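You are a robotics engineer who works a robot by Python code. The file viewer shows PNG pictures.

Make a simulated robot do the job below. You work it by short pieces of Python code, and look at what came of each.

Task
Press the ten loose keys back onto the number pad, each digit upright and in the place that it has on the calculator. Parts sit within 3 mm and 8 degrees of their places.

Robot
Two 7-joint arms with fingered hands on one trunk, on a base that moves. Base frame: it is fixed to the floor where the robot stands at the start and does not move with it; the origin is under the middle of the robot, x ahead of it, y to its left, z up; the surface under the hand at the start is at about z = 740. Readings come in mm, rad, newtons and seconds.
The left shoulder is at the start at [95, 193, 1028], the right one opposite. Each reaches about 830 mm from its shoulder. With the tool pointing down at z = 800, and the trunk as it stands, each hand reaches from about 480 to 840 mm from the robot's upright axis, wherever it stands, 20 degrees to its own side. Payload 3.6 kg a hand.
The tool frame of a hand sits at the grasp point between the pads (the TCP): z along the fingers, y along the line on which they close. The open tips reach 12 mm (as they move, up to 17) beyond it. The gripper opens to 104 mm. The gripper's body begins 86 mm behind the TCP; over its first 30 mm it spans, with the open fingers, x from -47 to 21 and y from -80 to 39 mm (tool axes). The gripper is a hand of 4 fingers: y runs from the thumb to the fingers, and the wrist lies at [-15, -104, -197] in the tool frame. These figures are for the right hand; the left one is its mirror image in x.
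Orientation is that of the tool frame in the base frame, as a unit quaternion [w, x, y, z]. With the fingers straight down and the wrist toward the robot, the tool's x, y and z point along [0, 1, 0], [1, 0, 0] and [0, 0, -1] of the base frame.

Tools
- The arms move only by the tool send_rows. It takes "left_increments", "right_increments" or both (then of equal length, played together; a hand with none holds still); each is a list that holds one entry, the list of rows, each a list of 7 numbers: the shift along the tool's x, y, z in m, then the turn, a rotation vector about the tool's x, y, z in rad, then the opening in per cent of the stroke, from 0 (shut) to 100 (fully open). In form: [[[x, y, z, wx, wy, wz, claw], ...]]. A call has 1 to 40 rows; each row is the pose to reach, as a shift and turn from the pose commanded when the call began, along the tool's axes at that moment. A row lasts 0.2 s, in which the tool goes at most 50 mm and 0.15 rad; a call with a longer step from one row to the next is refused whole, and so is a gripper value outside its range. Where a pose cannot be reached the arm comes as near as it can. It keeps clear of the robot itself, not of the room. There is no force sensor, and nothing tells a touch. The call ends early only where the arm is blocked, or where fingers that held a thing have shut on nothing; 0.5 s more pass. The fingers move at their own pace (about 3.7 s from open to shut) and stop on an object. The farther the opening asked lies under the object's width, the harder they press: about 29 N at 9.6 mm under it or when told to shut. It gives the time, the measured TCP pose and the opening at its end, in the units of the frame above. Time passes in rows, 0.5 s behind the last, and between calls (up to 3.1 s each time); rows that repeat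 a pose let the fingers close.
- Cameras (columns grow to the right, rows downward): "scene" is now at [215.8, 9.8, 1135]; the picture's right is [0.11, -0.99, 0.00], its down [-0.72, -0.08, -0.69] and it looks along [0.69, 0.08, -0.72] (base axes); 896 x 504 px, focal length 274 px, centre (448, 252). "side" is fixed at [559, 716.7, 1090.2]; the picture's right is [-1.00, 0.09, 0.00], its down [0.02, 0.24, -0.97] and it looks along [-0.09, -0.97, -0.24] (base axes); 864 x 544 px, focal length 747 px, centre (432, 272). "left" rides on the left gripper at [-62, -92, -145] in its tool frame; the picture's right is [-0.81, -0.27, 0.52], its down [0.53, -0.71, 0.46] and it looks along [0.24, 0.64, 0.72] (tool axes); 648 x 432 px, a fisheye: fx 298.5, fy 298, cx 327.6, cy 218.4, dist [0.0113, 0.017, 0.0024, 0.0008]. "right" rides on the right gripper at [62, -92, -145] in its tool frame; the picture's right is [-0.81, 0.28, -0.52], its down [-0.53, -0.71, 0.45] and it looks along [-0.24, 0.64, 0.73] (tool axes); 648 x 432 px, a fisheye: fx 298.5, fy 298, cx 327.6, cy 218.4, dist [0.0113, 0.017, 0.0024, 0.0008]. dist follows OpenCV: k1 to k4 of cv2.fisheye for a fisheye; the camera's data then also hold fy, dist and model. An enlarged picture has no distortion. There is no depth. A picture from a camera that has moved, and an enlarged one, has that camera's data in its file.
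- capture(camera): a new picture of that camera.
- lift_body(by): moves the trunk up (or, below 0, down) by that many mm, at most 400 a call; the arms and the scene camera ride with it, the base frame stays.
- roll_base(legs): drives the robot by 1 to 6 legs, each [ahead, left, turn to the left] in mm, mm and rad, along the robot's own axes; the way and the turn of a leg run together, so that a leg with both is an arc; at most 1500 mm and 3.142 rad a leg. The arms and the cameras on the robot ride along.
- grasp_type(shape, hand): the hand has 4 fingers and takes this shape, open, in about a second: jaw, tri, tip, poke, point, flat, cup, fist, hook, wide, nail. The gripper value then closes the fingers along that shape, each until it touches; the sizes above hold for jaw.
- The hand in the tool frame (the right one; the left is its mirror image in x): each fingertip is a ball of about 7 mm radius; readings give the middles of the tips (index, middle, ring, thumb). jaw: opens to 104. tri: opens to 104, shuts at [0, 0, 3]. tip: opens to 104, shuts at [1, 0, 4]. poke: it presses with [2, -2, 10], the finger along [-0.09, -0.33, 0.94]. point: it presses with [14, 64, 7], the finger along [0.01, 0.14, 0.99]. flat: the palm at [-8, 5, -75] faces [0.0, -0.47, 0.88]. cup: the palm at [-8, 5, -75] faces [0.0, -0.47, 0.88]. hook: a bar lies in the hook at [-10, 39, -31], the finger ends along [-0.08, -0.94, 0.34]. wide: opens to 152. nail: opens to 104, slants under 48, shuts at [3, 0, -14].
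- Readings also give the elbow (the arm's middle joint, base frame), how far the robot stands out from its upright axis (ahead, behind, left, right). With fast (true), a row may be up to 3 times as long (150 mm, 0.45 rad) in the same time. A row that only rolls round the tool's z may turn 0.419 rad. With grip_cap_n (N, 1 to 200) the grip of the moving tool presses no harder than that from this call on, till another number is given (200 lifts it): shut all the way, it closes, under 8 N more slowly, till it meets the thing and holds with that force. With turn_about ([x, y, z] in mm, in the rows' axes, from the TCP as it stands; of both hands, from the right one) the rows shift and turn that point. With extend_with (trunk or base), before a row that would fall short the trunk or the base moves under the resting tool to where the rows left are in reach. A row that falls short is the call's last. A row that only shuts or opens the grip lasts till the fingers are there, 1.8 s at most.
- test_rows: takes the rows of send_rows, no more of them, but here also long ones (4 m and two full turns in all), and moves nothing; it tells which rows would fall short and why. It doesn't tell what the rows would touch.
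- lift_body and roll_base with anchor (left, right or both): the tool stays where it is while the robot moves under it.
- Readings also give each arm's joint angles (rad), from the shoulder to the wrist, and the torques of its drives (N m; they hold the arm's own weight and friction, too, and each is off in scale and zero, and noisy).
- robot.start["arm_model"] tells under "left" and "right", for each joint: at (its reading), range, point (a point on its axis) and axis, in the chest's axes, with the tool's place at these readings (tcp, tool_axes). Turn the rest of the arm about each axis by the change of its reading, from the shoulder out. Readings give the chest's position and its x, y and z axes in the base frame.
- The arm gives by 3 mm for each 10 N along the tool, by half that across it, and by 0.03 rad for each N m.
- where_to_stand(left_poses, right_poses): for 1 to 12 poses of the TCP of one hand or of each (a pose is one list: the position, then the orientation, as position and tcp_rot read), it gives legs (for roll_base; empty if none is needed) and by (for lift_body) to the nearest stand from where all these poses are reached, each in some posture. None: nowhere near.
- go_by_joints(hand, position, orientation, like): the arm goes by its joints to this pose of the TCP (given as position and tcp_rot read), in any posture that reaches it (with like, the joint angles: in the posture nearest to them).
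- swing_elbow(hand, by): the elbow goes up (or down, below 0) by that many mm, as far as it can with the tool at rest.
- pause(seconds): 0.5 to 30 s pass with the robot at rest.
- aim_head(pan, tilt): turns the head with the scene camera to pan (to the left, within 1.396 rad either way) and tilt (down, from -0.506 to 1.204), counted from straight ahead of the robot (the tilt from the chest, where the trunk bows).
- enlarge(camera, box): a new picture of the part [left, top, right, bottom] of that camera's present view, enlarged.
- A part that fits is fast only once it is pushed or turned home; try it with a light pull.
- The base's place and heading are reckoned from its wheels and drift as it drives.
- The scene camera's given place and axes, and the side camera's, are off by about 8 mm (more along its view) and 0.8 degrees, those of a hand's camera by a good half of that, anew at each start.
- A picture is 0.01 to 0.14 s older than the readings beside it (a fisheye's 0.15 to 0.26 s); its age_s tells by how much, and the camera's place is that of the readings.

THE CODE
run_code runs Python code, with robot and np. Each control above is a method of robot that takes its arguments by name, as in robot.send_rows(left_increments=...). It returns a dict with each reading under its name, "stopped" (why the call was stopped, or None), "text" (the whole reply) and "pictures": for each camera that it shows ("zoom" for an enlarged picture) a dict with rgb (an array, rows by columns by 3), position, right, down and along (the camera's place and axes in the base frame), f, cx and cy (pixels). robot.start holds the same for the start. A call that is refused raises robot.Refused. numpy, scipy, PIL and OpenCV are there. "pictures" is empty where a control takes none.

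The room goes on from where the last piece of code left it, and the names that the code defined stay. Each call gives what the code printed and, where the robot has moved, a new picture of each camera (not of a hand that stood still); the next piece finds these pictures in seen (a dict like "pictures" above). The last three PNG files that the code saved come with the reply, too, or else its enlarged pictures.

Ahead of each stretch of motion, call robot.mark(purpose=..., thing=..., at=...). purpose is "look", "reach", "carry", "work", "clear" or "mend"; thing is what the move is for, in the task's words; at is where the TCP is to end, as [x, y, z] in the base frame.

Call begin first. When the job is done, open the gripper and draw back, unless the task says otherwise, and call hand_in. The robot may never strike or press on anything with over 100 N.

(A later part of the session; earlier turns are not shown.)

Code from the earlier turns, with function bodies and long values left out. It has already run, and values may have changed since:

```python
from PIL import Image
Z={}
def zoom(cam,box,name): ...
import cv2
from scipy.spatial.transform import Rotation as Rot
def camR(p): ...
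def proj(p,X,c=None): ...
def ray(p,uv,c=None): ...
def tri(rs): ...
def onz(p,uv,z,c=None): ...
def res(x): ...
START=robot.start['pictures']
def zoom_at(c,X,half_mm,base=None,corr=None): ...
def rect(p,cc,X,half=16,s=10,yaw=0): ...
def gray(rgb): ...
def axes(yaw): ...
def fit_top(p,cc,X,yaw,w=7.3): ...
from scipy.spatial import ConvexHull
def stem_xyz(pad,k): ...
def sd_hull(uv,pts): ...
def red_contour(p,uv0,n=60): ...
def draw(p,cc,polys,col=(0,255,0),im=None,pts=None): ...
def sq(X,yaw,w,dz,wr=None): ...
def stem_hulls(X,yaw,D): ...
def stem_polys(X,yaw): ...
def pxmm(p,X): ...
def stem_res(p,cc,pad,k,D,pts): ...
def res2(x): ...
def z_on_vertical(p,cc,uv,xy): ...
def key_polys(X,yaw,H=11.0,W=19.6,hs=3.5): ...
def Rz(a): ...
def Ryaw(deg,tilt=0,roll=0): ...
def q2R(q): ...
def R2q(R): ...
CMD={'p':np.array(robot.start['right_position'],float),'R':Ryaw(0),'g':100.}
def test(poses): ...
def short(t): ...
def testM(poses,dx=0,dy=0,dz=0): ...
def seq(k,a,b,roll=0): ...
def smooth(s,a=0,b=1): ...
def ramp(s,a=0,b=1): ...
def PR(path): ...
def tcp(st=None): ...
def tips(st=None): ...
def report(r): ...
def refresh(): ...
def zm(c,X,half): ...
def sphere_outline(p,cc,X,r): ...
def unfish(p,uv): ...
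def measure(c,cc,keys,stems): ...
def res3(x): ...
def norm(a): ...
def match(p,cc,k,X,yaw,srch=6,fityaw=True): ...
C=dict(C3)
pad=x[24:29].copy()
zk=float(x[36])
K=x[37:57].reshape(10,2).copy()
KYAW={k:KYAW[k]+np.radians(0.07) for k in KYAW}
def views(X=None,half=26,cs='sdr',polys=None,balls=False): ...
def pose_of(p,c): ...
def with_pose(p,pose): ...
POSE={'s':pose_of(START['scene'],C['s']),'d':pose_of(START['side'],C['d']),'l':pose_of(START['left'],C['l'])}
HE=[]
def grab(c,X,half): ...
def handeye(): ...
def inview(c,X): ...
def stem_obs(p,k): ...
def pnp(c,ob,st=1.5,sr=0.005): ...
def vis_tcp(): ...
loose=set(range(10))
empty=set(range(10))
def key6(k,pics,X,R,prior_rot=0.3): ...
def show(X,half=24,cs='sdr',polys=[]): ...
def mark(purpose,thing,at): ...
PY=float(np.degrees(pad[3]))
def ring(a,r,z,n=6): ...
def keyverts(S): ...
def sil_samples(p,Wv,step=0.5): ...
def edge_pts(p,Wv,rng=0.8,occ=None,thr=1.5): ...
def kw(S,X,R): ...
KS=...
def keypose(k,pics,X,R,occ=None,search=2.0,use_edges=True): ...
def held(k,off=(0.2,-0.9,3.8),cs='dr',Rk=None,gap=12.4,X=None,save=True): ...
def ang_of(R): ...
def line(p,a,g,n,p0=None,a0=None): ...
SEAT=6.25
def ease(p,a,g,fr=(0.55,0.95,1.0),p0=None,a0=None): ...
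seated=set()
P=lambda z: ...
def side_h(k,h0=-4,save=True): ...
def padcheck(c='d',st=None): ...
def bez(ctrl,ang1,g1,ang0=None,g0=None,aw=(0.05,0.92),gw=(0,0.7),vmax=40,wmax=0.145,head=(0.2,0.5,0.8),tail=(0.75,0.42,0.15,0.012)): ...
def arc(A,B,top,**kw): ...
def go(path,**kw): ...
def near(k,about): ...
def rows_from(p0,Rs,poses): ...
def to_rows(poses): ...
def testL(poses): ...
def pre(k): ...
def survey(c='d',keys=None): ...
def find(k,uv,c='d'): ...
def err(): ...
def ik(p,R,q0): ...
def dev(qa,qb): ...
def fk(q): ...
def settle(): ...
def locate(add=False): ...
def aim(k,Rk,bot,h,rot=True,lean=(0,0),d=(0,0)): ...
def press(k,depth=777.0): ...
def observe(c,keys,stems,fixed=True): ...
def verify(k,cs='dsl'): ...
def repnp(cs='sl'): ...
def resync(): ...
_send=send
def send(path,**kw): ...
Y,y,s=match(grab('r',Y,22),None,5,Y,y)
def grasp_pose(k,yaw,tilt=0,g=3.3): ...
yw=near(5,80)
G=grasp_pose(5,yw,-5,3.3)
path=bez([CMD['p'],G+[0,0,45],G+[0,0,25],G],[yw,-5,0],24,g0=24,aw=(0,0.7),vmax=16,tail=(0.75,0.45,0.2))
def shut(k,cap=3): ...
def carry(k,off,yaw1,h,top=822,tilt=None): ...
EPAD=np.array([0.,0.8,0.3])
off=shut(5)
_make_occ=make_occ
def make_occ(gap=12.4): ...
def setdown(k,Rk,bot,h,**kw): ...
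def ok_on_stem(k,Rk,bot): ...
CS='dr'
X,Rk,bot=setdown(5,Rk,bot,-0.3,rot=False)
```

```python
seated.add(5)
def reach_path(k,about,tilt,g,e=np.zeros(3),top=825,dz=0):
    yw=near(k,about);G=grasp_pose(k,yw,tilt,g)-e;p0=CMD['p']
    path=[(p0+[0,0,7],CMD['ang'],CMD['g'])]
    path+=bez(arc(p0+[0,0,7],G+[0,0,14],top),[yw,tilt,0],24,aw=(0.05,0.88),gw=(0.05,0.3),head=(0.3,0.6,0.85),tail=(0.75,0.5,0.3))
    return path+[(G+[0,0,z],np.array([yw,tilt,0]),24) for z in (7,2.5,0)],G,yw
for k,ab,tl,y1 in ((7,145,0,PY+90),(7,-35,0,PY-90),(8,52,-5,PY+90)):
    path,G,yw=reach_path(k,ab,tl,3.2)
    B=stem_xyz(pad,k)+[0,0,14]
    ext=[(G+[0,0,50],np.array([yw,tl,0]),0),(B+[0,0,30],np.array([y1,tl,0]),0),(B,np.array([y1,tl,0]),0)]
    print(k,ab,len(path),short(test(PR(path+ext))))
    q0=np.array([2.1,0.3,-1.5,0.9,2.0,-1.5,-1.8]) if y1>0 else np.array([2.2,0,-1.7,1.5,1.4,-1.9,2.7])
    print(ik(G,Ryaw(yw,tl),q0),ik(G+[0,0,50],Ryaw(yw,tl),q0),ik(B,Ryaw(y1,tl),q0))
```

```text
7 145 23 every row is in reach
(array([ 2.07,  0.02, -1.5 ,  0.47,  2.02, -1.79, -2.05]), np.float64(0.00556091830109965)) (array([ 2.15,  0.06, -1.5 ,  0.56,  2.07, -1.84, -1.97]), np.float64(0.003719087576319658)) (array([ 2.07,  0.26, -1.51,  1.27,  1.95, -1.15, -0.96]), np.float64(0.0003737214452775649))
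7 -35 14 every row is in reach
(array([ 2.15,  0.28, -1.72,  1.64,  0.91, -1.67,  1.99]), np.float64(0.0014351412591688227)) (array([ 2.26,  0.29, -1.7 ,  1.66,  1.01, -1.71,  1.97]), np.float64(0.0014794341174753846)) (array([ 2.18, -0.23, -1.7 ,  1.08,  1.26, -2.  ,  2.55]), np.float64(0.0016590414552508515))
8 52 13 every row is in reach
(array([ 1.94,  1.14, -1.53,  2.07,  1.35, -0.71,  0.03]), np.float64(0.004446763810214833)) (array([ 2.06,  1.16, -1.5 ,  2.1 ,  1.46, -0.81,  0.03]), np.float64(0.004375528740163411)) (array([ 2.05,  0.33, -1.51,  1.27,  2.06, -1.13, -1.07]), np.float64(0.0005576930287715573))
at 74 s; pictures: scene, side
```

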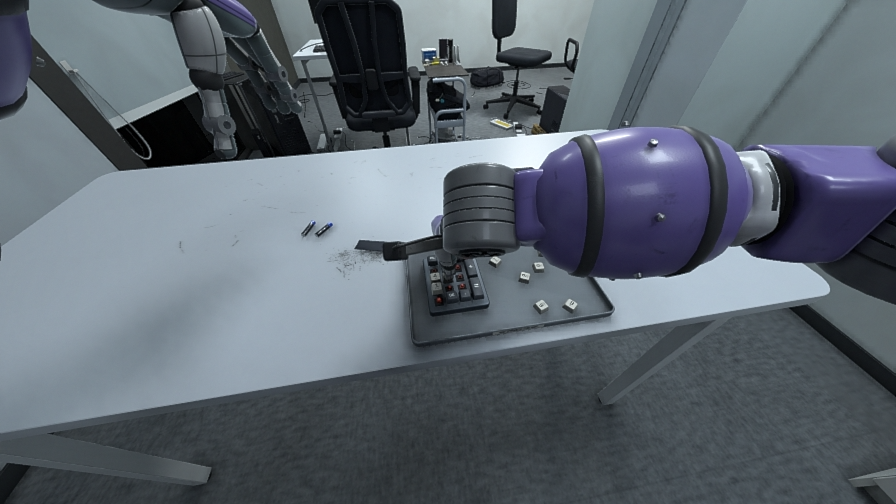

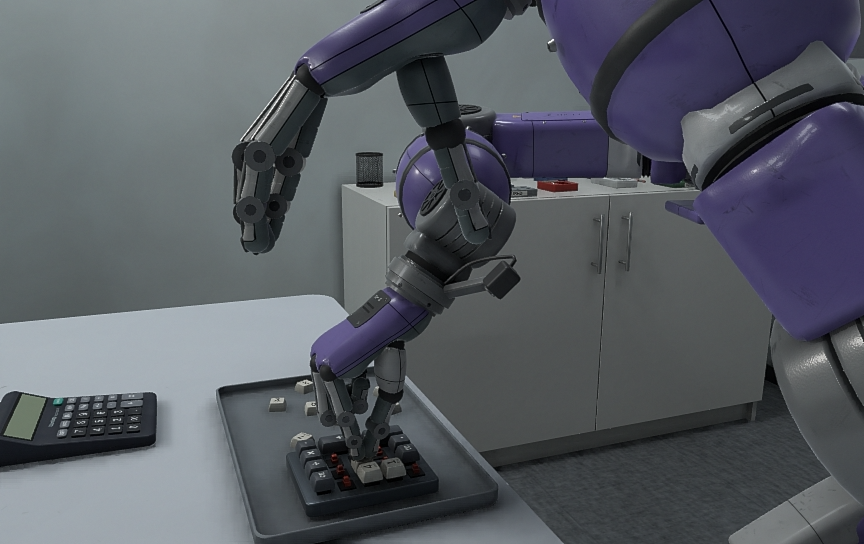

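```python
def refind(k):
    X=np.r_[K[k],zk];out=[]
    for c in 'rd':
        Y,y,s=match(grab(c,X,22),None,k,X,KYAW[k]);out.append((s,Y,y,c))
        if s>0.93: break
    s,Y,y,c=max(out,key=lambda o:o[0]);print('refind',k,c,(Y-X)[:2],round(np.degrees(y-KYAW[k]),1),round(s,3));return s>0.9 and np.linalg.norm(Y-X)<1
def reach(k,about,tilt,g,check=None,top=825):
    path,G,yw=reach_path(k,about,tilt,g,top=top)
    mark('reach','key %d'%k,G)
    p0=CMD['p'];path=path[:1]+bez(arc(p0+[0,0,7],G+[0,0,14],top),[yw,tilt,0],24,aw=(0.05,0.88),gw=(0.05,0.3),head=(0.3,0.6,0.85),tail=(0.75,0.45,0.15))
    go(path);settle();locate()
    if check is not None: repnp();verify(check,'dslr')
    assert refind(k)
    go(ease(G-err(),CMD['ang'],24,(0.35,0.8,1)));settle();locate();return pre(k)
V=reach(7,145,-2,3.1,check=5)
```

```text
t 78.5 stopped None pos [625.6  21.9 771.5] err [-0.35  0.16 -0.04] roterr deg [ 0.27 -0.13  0.26] gap 23.0
  tips [[-0.6, 19.3, 3.7], [-9.4, -2.4, -47.3], [-24.7, -6.4, -54.7], [-0.1, -20.2, 2.9]] 
  q [2.082, 0.0, -1.477, 0.405, 2.023, -1.847, -2.077] tau [18.47, -1.11, 4.31, 1.13, 0.45, -0.48, 0.18] chest [125.0, 47.2, 1039.5]
pnp r 8 shift [-1.29 -0.79 -0.1 ] [-0.05  0.   -0.23] K0:0.04 K2:0.03 K3:0.04 K6:0.05 K8:0.03 K9:0.03 eq:0.04 00:0.01
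vis tcp [625.16  20.72 771.34] minus cmd [-0.79 -1.03 -0.2 ] [ 0.08 -0.18  0.14]
pnp s 17 shift [0.1  0.15 0.4 ] [-0.01 -0.01  0.  ] K0:0.01 K2:0.00 K3:0.03 K6:0.02 K8:0.02 K9:0.00 CE:0.03 div:0.02 eq:0.10 00:0.05 S0:0.05 S2:0.03 S3:0.09 S6:0.08 S7:0.06 S8:0.01 S9:0.10
pnp l 15 shift [ 0.04 -0.2   0.02] [-0.01  0.    0.01] K0:0.01 K2:0.01 K9:0.03 CE:0.06 div:0.06 plus:0.03 eq:0.12 00:0.06 S0:0.14 S2:0.06 S3:0.04 S6:0.05 S7:0.13 S8:0.07 S9:0.02
key 5 off seat (up,left,z) [-0.04 -0.04  0.  ] yaw -0.9 ray miss [0.03 0.04 0.05] [0.98 0.99 1.   0.2 ]
refind 7 d [ 0.02 -0.  ] 0.1 0.944
t 80.1 stopped None pos [627.3  23.3 756. ] err [ 0.56  0.53 -1.73] roterr deg [ 0.12 -0.09  0.11] gap 23.0
  tips [[-0.6, 19.3, 3.7], [-9.4, -2.4, -47.3], [-24.7, -6.4, -54.7], [-0.1, -20.2, 2.9]] 
  q [2.068, -0.105, -1.457, 0.19, 1.962, -1.876, -2.192] tau [18.3, -1.5, 3.07, 1.28, 0.35, -0.55, 0.15] chest [125.0, 47.3, 1039.5]
pnp r 9 shift [-0.7   0.11  0.04] [-0.02 -0.01 -0.21] K0:0.00 K2:0.03 K3:0.03 K6:0.03 K7:0.04 K8:0.02 K9:0.01 eq:0.04 00:0.01
vis tcp [626.72  22.31 757.33] minus cmd [-0.01 -0.45 -0.4 ] [ 0.08 -0.14  0.14]
key in tool [ 1.12 -1.17  2.9 ]
at 81 s; pictures: scene, right, side, d.png, r.png
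```

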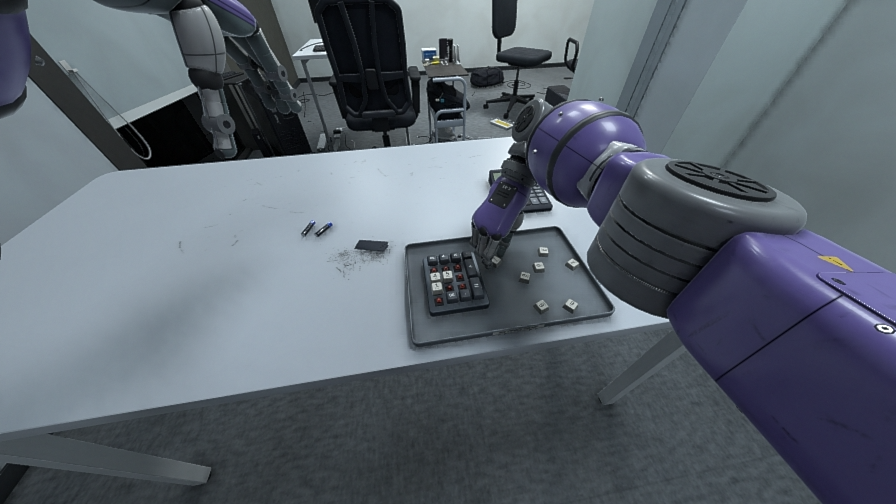

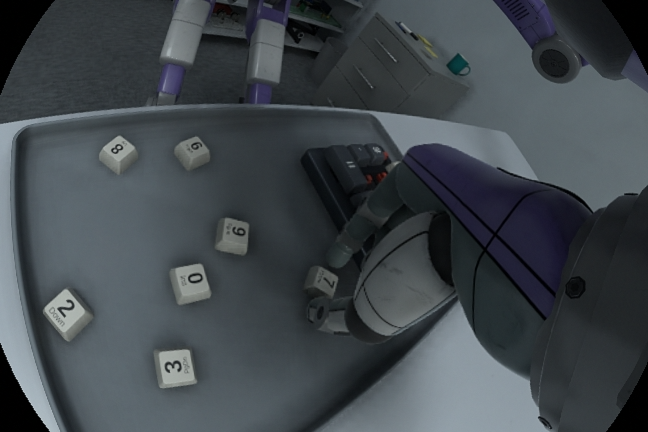

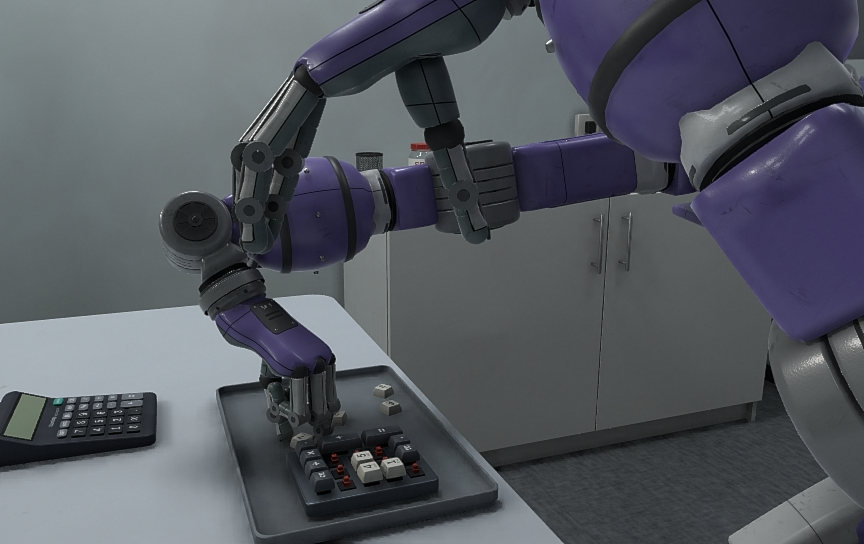

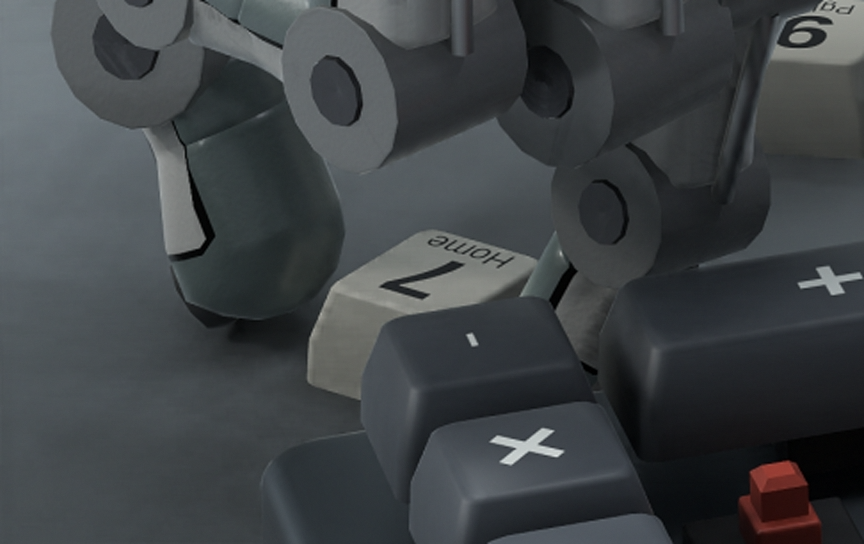

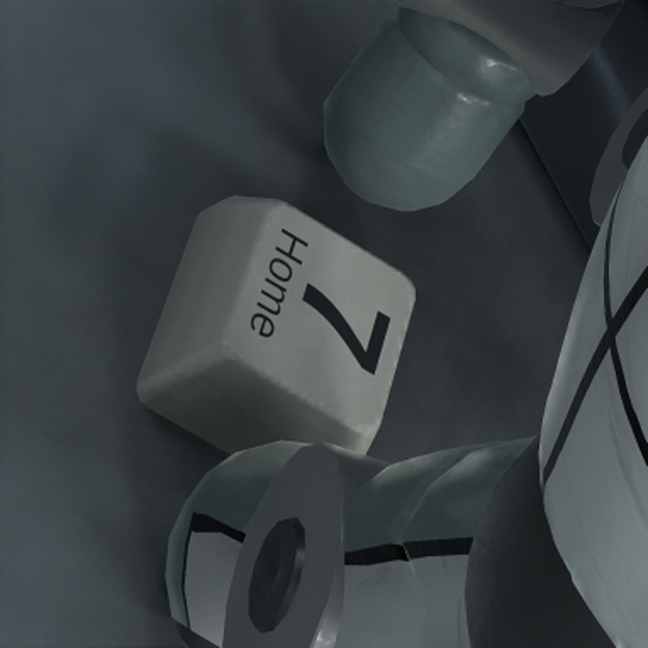

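```python
EPAD=np.array([-0.2,0,-0.3])
off=shut(7);carry(7,off,PY+90,4.0);repnp('s');CS='sr';X,Rk,bot=held(7,off,cs='srd')
```

```text
t 81.9 stopped None pos [627.3  23.1 759. ] err [0.56 0.33 1.27] roterr deg [ 0.17 -0.19  0.16] gap 7.9
  tips [[0.9, 11.7, 3.9], [-9.3, -3.4, -51.4], [-25.3, -7.1, -59.5], [0.3, -14.5, 3.1]] 
  q [2.07, -0.105, -1.457, 0.192, 1.962, -1.876, -2.19] tau [17.95, -1.11, 2.99, 0.81, 0.42, -0.55, 0.13] chest [124.9, 47.3, 1039.6]
t 84.8 stopped None pos [581.3 129.9 784.7] err [ 0.03 -0.11 -0.62] roterr deg [-0.14 -0.06  0.08] gap 8.5
  tips [[0.9, 11.7, 3.9], [-10.1, -2.6, -52.7], [-25.1, -6.2, -60.9], [0.3, -13.8, 2.6]] 
  q [2.049, 0.271, -1.471, 1.279, 1.946, -1.145, -0.953] tau [16.23, -0.73, 8.29, 1.19, 0.5, 0.15, 0.14] chest [125.0, 47.3, 1039.3]
pnp r 10 shift [-0.85 -0.32 -0.53] [-0.17 -0.05 -0.02] eq:0.04 00:0.08 P1:0.02 P5:0.02 S0:0.04 S2:0.02 S3:0.04 S6:0.07 S8:0.01 S9:0.04
vis tcp [580.67 128.99 785.15] minus cmd [-0.6  -1.02 -0.17] [-0.16 -0.06 -0.05]
pnp s 14 shift [0.08 0.02 0.05] [-0.01 -0.01  0.01] K0:0.01 K2:0.01 K3:0.02 K6:0.01 K8:0.02 K9:0.01 eq:0.03 00:0.07 S0:0.09 S2:0.03 S3:0.08 S6:0.06 S8:0.03 S9:0.07
key 7 in tool [ 1.69 -1.07  3.91] rot vs pad (about up,left,z) [ 1.24  0.49 -0.26] bottom-stem (up,left,z) [-1.34 -0.18  3.54] top z 781.21 [0.97 0.96] [(85.0, 0.07), (63.0, 0.14), (67.0, 0.07)]
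at 85 s; pictures: scene, right, side, s.png, r.png, d.png
```

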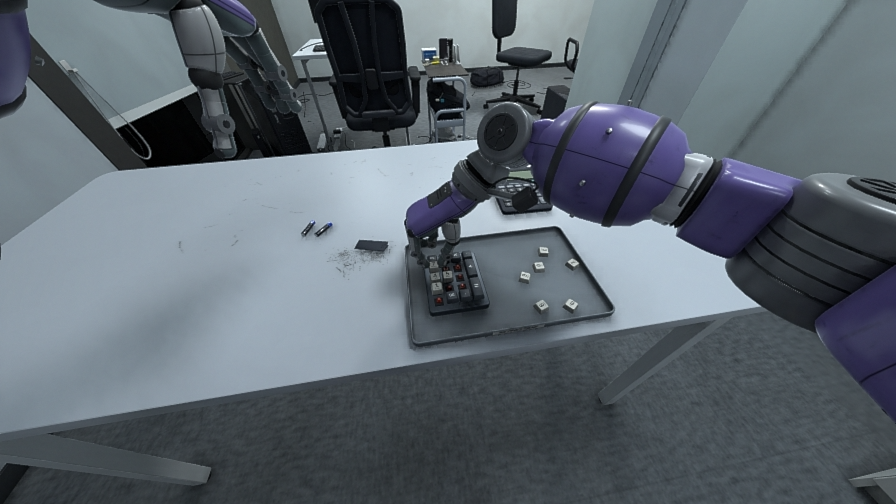

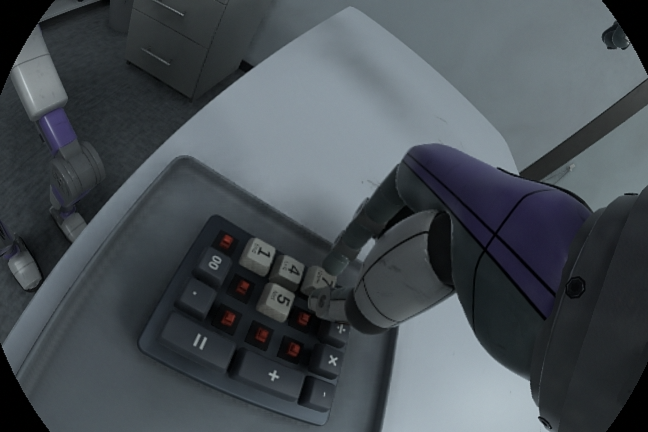

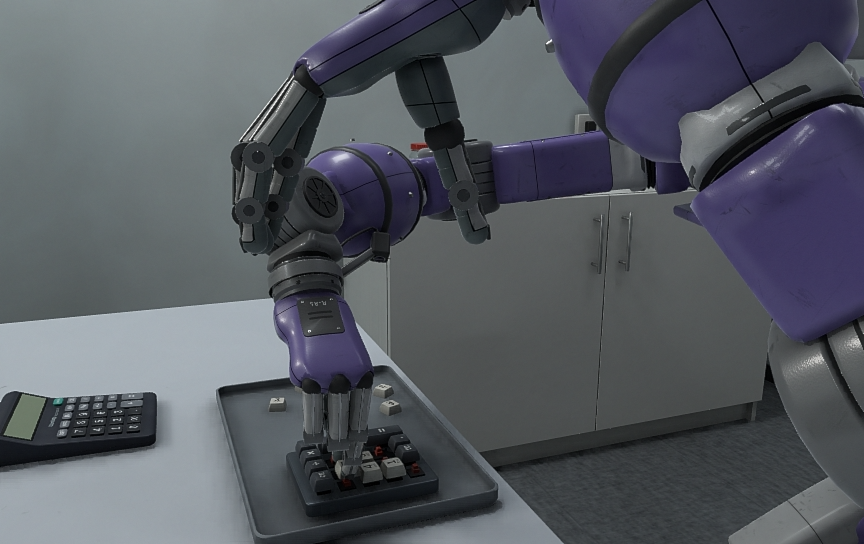

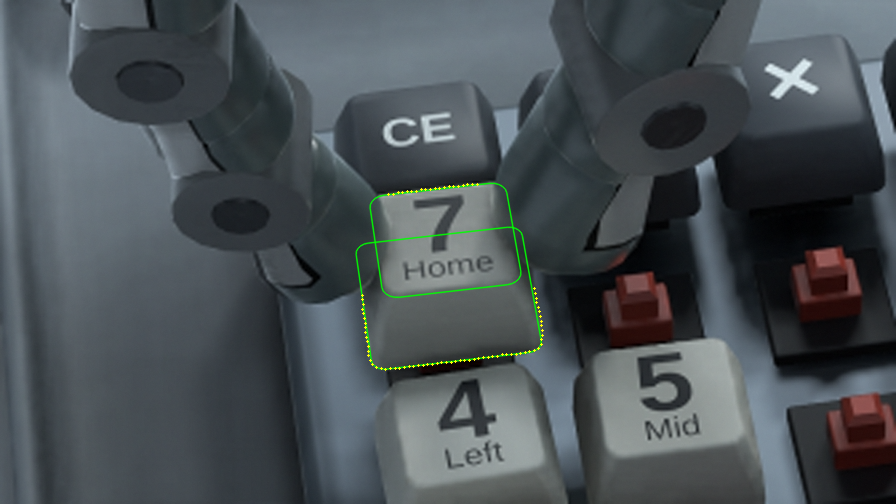

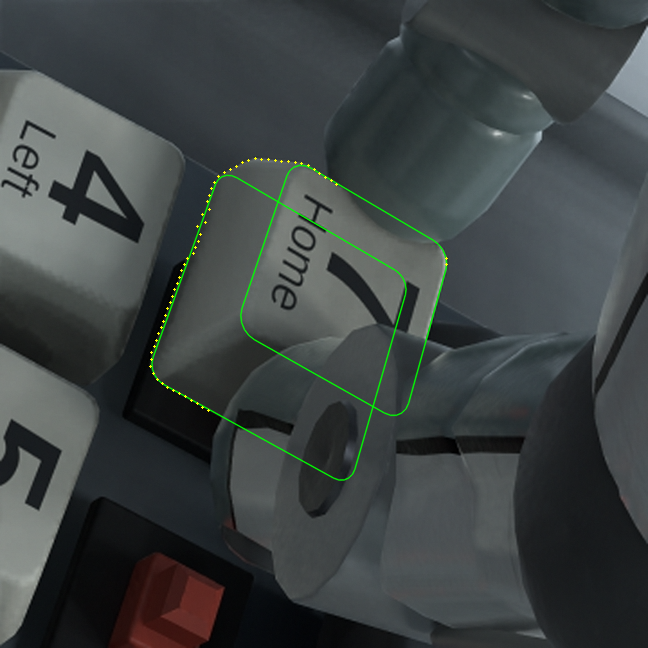

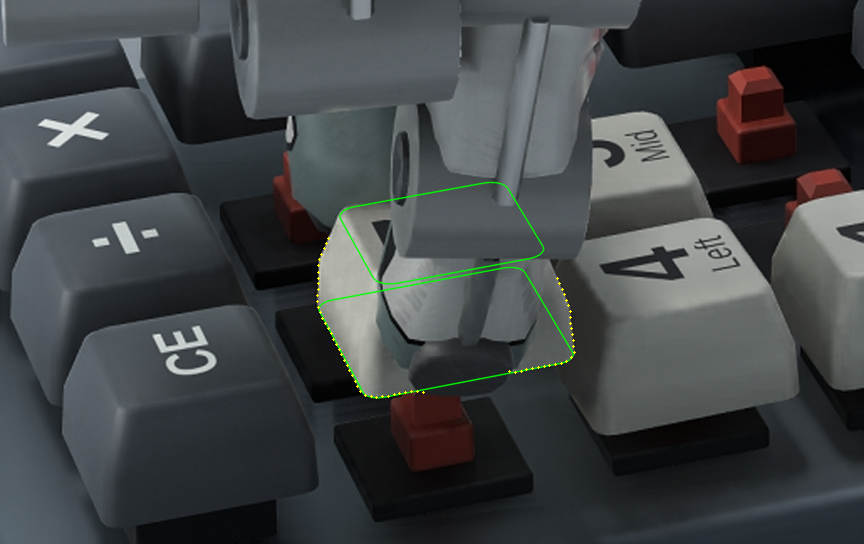

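```python
def lower(k,off,Rk,bot,h,**kw):
    p,a=aim(k,Rk,bot,h,**kw);print('correction',p-CMD['p'],a-CMD['ang']);dR=Ryaw(*a)@CMD['R'].T
    r=go(ease(p,a,0,(0.6,1)),grip_cap_n=1.5);settle();locate()
    if 's' in CS: repnp('s')
    return held(k,off,Rk=dR@Rk,cs=CS)
def release(k,bot,dz=0,tol=0.8):
    d=(stem_xyz(pad,k)-bot)*[1,1,0];assert np.linalg.norm(d)<tol,'off centre'
    p=CMD['p']+(d*0.9 if np.linalg.norm(d)>0.25 else 0)+[0,0,dz];a=CMD['ang']
    path=([(p,a,0)]*2 if np.linalg.norm(p-CMD['p'])>0 else [])+[(p,a,19)]
    r=send(path);empty.discard(k);locate()
    return held(k,X=stem_xyz(pad,k)+[0,0,7.5],gap=17,cs=CS)
CS='srd'
X,Rk,bot=lower(7,off,Rk,bot,0.3,rot=False)
X,Rk,bot=release(7,bot,-0.4)
if ok_on_stem(7,Rk,bot): r=press(7)
```

```text
correction [ 1.24  0.55 -3.24] [ 0. -0.  0.]
t 86.1 stopped None pos [583.2 130.7 781.4] err [ 0.69  0.14 -0.68] roterr deg [-0.16  0.06  0.09] gap 9.2
  tips [[0.9, 11.7, 3.9], [-7.7, -3.7, -51.8], [-25.0, -5.9, -60.3], [0.6, -13.8, 3.0]] 
  q [2.042, 0.264, -1.471, 1.265, 1.943, -1.145, -0.962] tau [16.74, -1.38, 8.38, 1.18, 0.52, 0.13, 0.16] chest [125.0, 47.3, 1039.3]
pnp r 11 shift [-0.49 -0.45 -0.1 ] [-0.24 -0.05 -0.03] eq:0.02 00:0.09 P4:0.02 P1:0.01 P5:0.02 S0:0.06 S2:0.03 S3:0.02 S6:0.07 S8:0.01 S9:0.02
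vis tcp [582.24 129.95 781.79] minus cmd [-0.27 -0.61 -0.29] [-0.21 -0.1  -0.08]
pnp s 14 shift [0.01 0.02 0.01] [ 0. -0. -0.] K0:0.01 K2:0.01 K3:0.02 K6:0.01 K8:0.02 K9:0.01 eq:0.02 00:0.07 S0:0.08 S2:0.03 S3:0.08 S6:0.06 S8:0.04 S9:0.07
key 7 in tool [ 1.39 -0.79  3.83] rot vs pad (about up,left,z) [ 0.95  0.36 -0.56] bottom-stem (up,left,z) [0.76 0.51 0.27] top z 777.94 [0.98 0.95] [(84.0, 0.07), (61.0, 0.16), (66.0, 0.07)]
Traceback (most recent call last):
  File "code59", line 15, in <module>
    X,Rk,bot=release(7,bot,-0.4)
             ~~~~~~~^^^^^^^^^^^^
  File "code59", line 8, in release
    d=(stem_xyz(pad,k)-bot)*[1,1,0];assert np.linalg.norm(d)<tol,'off centre'
                                           ^^^^^^^^^^^^^^^^^^^^^
AssertionError: off centre
at 87 s; pictures: scene, right, side, s.png, r.png, d.png
```

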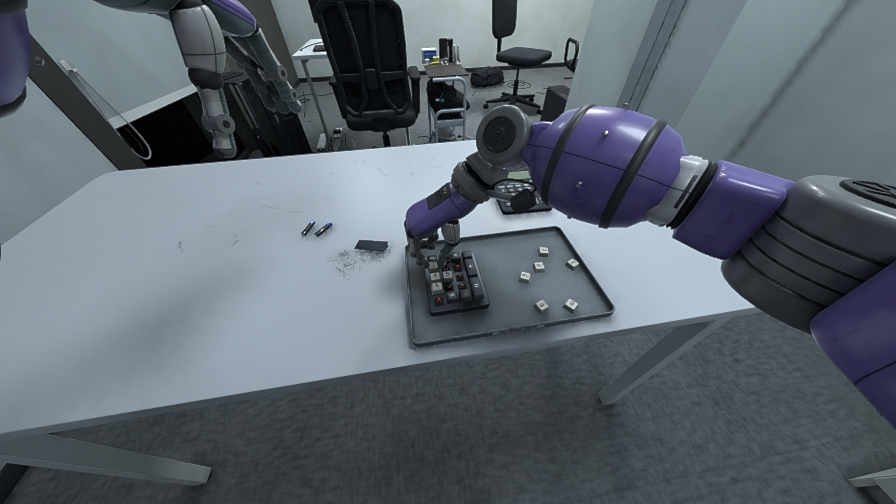

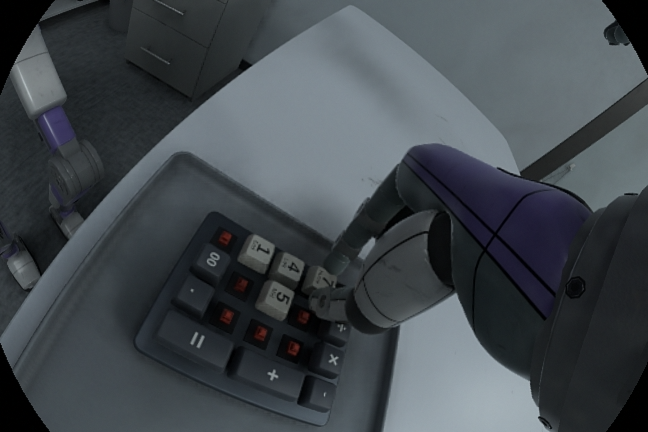

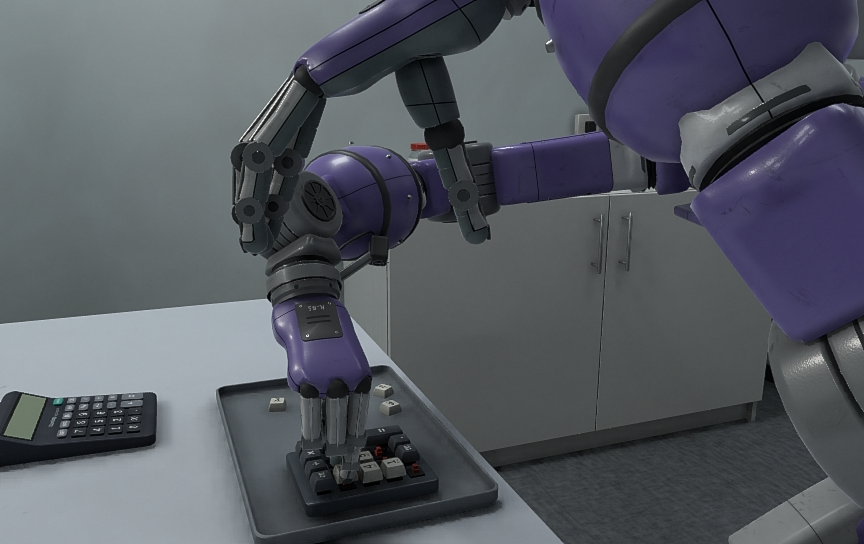

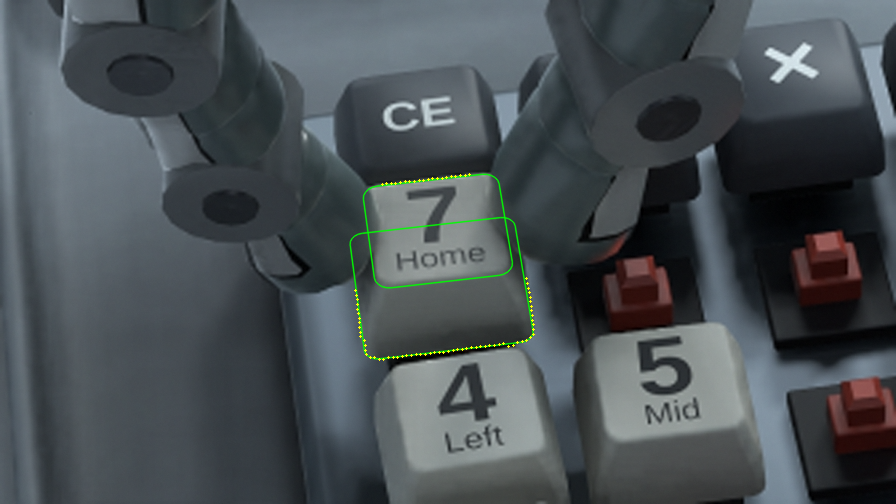

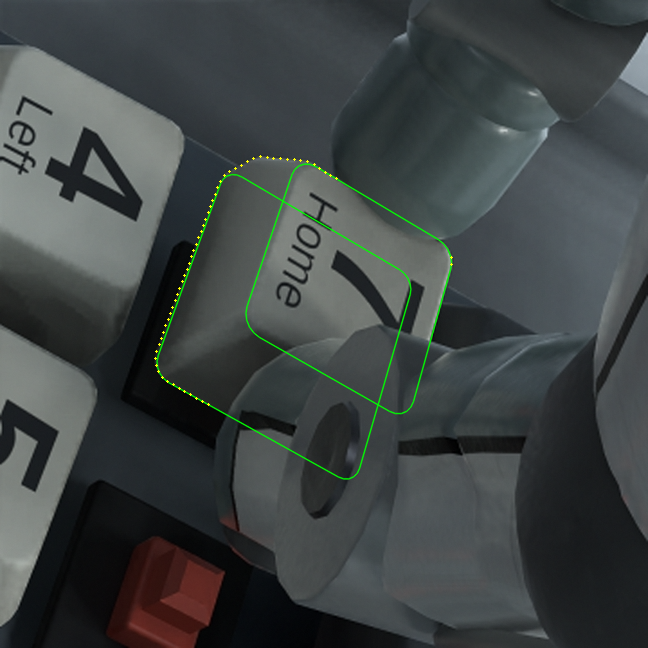

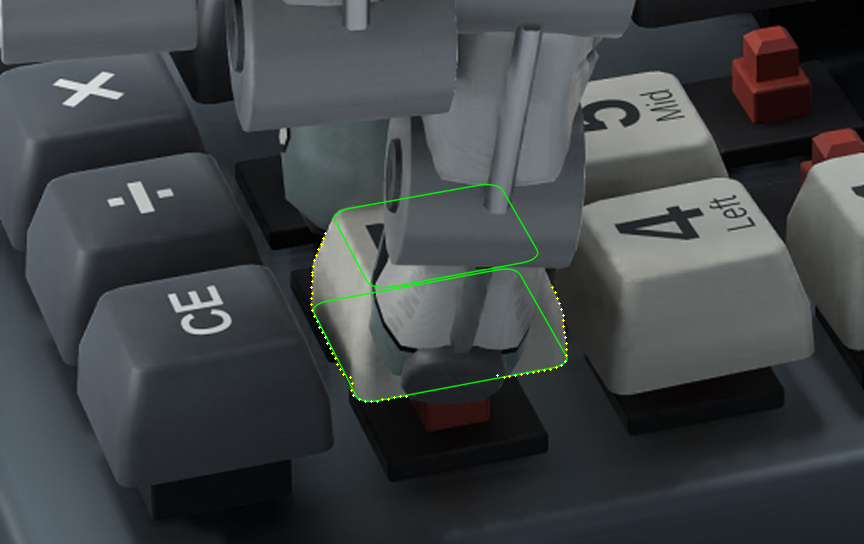

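```python
def release(k,bot,dz=0,tol=1.0):
    d=(stem_xyz(pad,k)-bot)*[1,1,0];assert np.linalg.norm(d)<tol,'off centre'
    p=CMD['p']+(d*0.75 if np.linalg.norm(d)>0.3 else 0)+[0,0,dz];a=CMD['ang']
    path=([(p,a,0)]*2 if np.linalg.norm(p-CMD['p'])>0 else [])+[(p,a,19)]
    r=send(path);empty.discard(k);locate()
    return held(k,X=stem_xyz(pad,k)+[0,0,7.5],gap=17,cs=CS)
X,Rk,bot=release(7,bot,-0.6)
if ok_on_stem(7,Rk,bot): r=press(7)
```

```text
t 88.3 stopped None pos [581.7 131.3 781. ] err [-0.37  1.27 -0.48] roterr deg [-0.16  0.06 -0.03] gap 18.5
  tips [[0.0, 16.8, 4.5], [-8.0, -4.3, -47.9], [-24.9, -6.3, -55.6], [-0.2, -17.8, 3.1]] 
  q [2.04, 0.265, -1.473, 1.271, 1.941, -1.143, -0.96] tau [16.59, -1.28, 8.21, 1.27, 0.49, 0.21, 0.16] chest [125.0, 47.3, 1039.3]
pnp r 10 shift [-0.92 -0.87  0.41] [-0.22 -0.03 -0.04] eq:0.04 00:0.10 P4:0.03 P1:0.02 P5:0.03 S0:0.05 S2:0.01 S3:0.07 S6:0.07 S9:0.02
vis tcp [581.24 129.88 780.86] minus cmd [-0.82 -0.15 -0.61] [-0.18 -0.11 -0.08]
key 7 in tool [ 1.01 -1.24  5.64] rot vs pad (about up,left,z) [ 0.67 -0.23  0.38] bottom-stem (up,left,z) [ 0.26  0.28 -2.48] top z 775.19 [0.98 0.97 0.94] [(99.0, 0.07), (91.0, 0.08), (74.0, 0.05)]
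t 91.0 stopped None pos [580.8 130.6 781.1] err [-0.44  0.4   4.1 ] roterr deg [ 0.24 -0.08 -0.1 ] gap 0.1
  tips [[3.5, 4.1, 4.6], [-8.7, -4.4, -54.8], [-25.2, -5.8, -62.0], [1.0, -7.2, 3.1]] 
  q [2.061, 0.251, -1.499, 1.262, 1.941, -1.148, -0.962] tau [12.13, -1.03, 4.64, 1.35, -0.02, -0.23, 0.12] chest [124.4, 47.1, 1040.1]
pressed: bottom edge -5.72
at 91 s; pictures: scene, right, side, s.png, r.png, d.png
```

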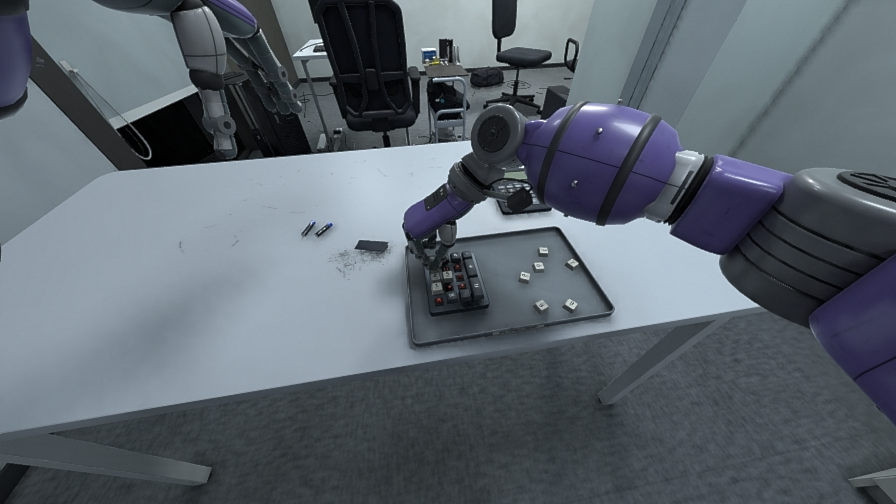

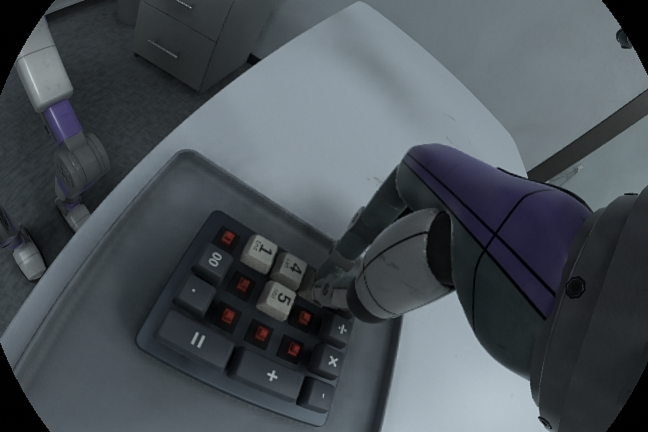

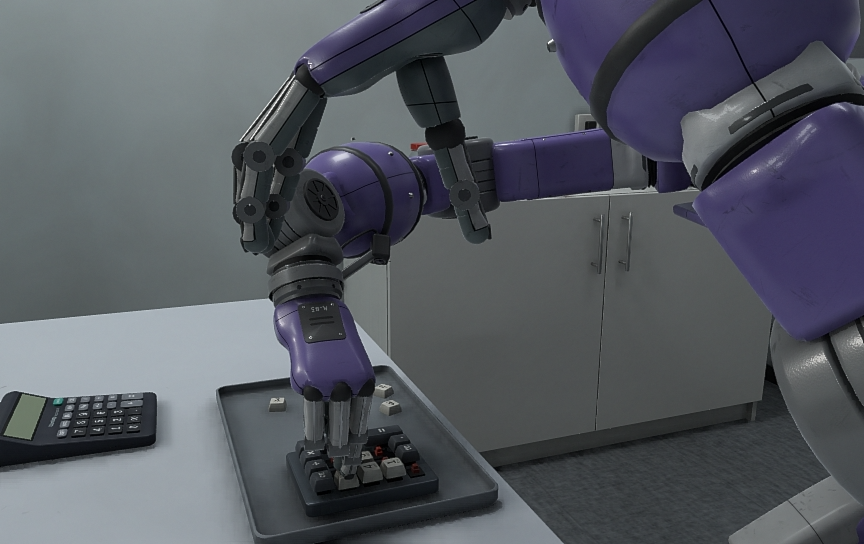

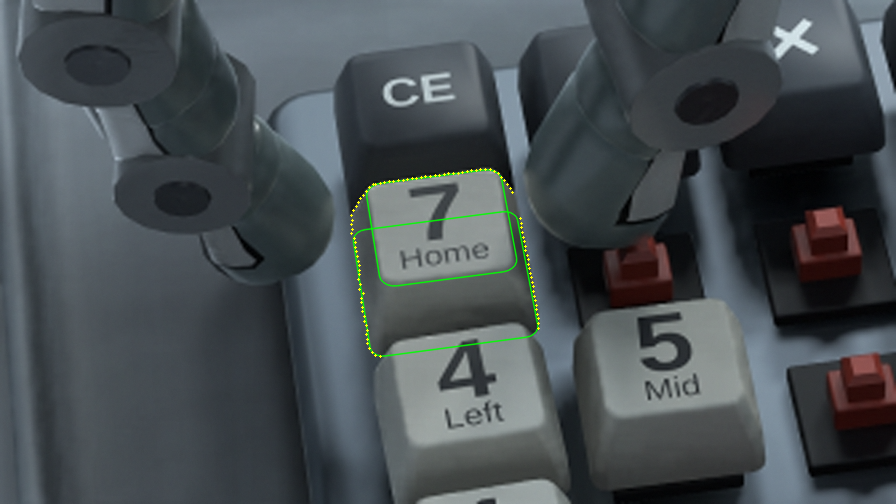

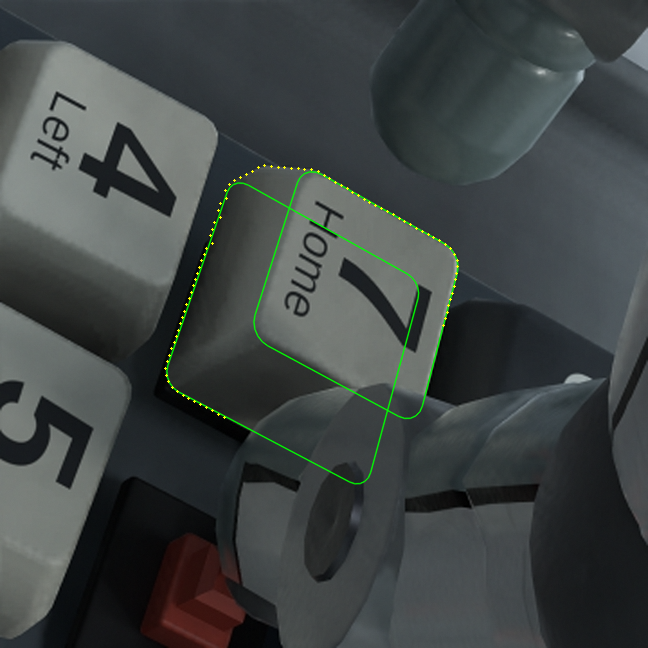

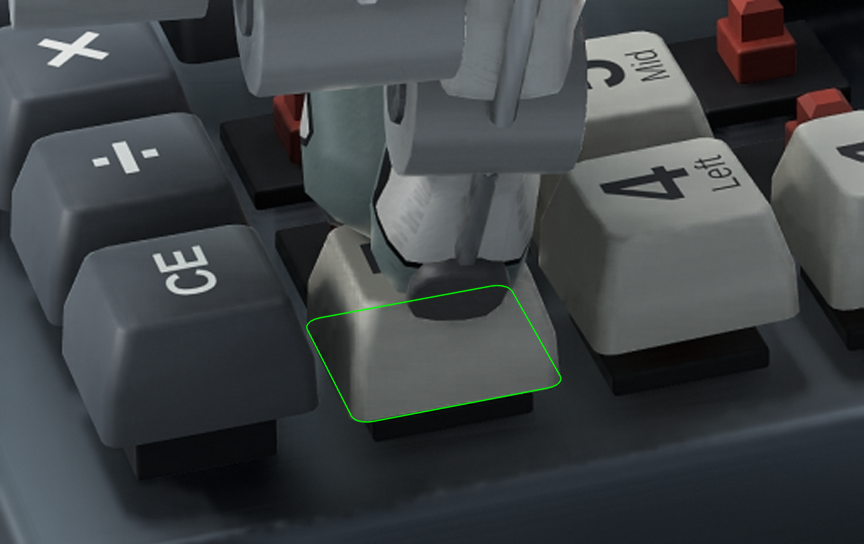

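```python
seated.add(7)
pr=with_pose(Z['r_keys'],HE[0][0]);ps0=with_pose(Z['s_keys'],pose_of(START['scene'],C['s']));pdk=with_pose(Z['d_keys'],POSE['d'])
Xc=np.array([590,-90,753.5]);ims=[]
for p in (pr,ps0):
    im=rect(p,None,Xc,80,5,pad[3]).copy()
    def px(W):
        up,rt=axes(pad[3]);d=np.asarray(W)-Xc;return int(round(400+5*d@rt)),int(round(400-5*d@up))
    for k,ab in ((8,52),(2,42),(6,125),(3,-90),(9,77),(0,100)):
        u=axes(np.radians(near(k,ab)))[0];c0=np.r_[K[k],753.5]
        cv2.circle(im,px(c0+u*20.5),int(7.5*5),(0,255,0),1);cv2.circle(im,px(c0-u*18.5),int(9*5),(255,128,0),1)
    ims.append(im)
Image.fromarray(np.hstack(ims)).save('a.png')
```

```text
at 91 s; pictures: a.png
```

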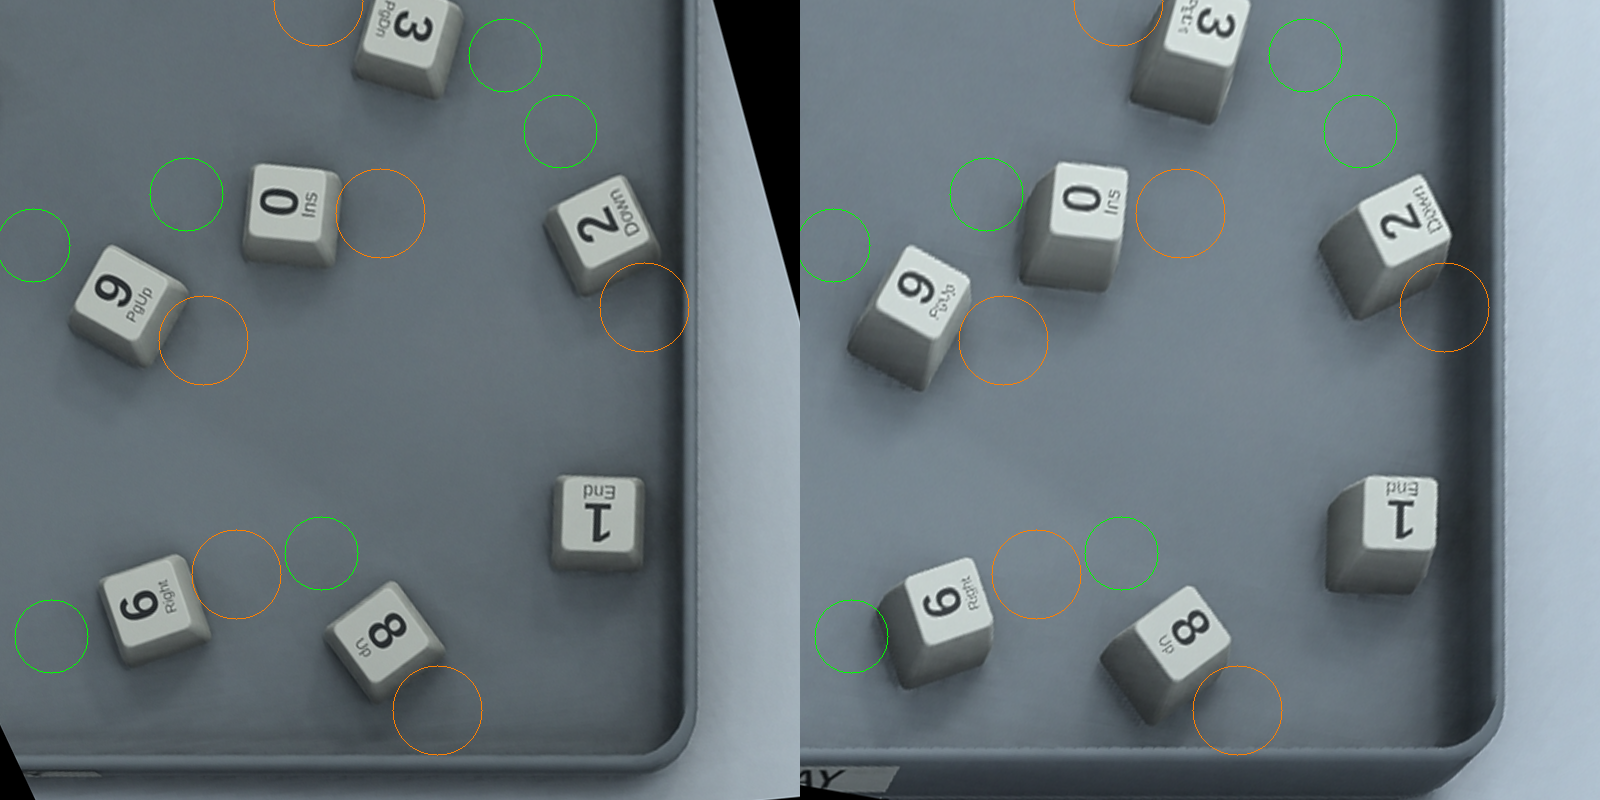

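```python
def grasp_pose(k,yaw,tilt=0,g=3.3,gx=0.4,gy=-1.2): return np.r_[K[k],zk]-Ryaw(yaw,tilt)@np.array([gx,gy,g])
def reach(k,about,tilt,g,check=None,top=825,op=22,gx=0.4,gy=-1.2,dyaw=0):
    yw=near(k,about)+dyaw;G=grasp_pose(k,yw,tilt,g,gx,gy);p0=CMD['p']
    mark('reach','key %d'%k,G)
    path=[(p0+[0,0,7],CMD['ang'],CMD['g'])]+bez(arc(p0+[0,0,7],G+[0,0,15],top),[yw,tilt,0],op,aw=(0.05,0.88),gw=(0.05,0.3),head=(0.3,0.6,0.85),tail=(0.75,0.45,0.15))
    go(path);settle();locate()
    if check is not None: repnp();verify(check,'dslr')
    assert refind(k)
    go(ease(G-err()*[0.8,0.8,1],CMD['ang'],op,(0.35,0.8,1)));settle();locate();return pre(k)
V=reach(8,52,-5,3.5,check=7,op=19,gy=-1.4)
```

```text
t 93.8 stopped None pos [ 544.6 -100.2  772.9] err [-0.13 -1.04 -0.09] roterr deg [ 0.18 -0.07 -0.01] gap 18.4
  tips [[0.1, 15.8, 4.3], [-8.4, -2.8, -46.8], [-25.2, -7.1, -56.6], [0.0, -17.2, 3.1]] 
  q [2.082, 1.155, -1.646, 2.084, 1.407, -0.696, 0.037] tau [10.01, -0.03, 8.11, 0.67, 0.01, 0.46, 0.11] chest [125.1, 47.2, 1037.8]
pnp r 9 shift [ 0.21  0.37 -0.52] [0.02 0.05 0.05] K6:0.03 K9:0.02 CE:0.04 div:0.01 eq:0.04 00:0.06 P4:0.04 P1:0.04 P5:0.04
vis tcp [544.68 -99.74 773.35] minus cmd [-0.05 -0.58  0.36] [ 0.05 -0.03 -0.05]
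pnp s 15 shift [-0.    0.54  1.06] [-0.    0.01 -0.  ] K0:0.01 K3:0.03 K6:0.02 K8:0.02 K9:0.00 CE:0.04 div:0.03 eq:0.05 00:0.06 S0:0.06 S2:0.02 S3:0.09 S6:0.06 S8:0.01 S9:0.07
pnp l 15 shift [-0.1  -0.   -0.01] [-0.01 -0.    0.  ] K0:0.02 K2:0.01 K3:0.04 K9:0.03 CE:0.04 div:0.05 mul:0.07 eq:0.11 00:0.07 S0:0.15 S2:0.06 S3:0.02 S6:0.05 S8:0.11 S9:0.07
key 7 off seat (up,left,z) [ 0.05 -0.02  0.  ] yaw -1.9 ray miss [0.05 0.04 0.06 0.02] [0.98 0.99 1.   0.96]
refind 8 d [0.03 0.02] -0.2 0.975
t 95.2 stopped None pos [545.2 -99.1 756.1] err [ 0.43 -0.4  -1.54] roterr deg [ 0.18 -0.07 -0.01] gap 18.8
  tips [[0.1, 15.8, 4.3], [-8.4, -2.8, -46.8], [-25.2, -7.1, -56.6], [0.0, -17.2, 3.1]] 
  q [2.047, 1.145, -1.655, 2.072, 1.372, -0.667, 0.042] tau [10.51, 0.56, 8.11, 1.41, 0.06, 0.43, 0.2] chest [125.1, 47.1, 1037.8]
pnp r 10 shift [ 0.08 -0.16 -0.55] [0.   0.03 0.03] K6:0.03 K8:0.00 K9:0.03 div:0.03 eq:0.04 00:0.05 P4:0.04 P1:0.05 P5:0.03 P7:0.02
vis tcp [544.55 -98.82 758.18] minus cmd [-0.22 -0.12  0.54] [ 0.02 -0.02 -0.04]
key in tool [ 0.05 -1.58  3.67]
at 96 s; pictures: scene, right, side, d.png, r.png
```

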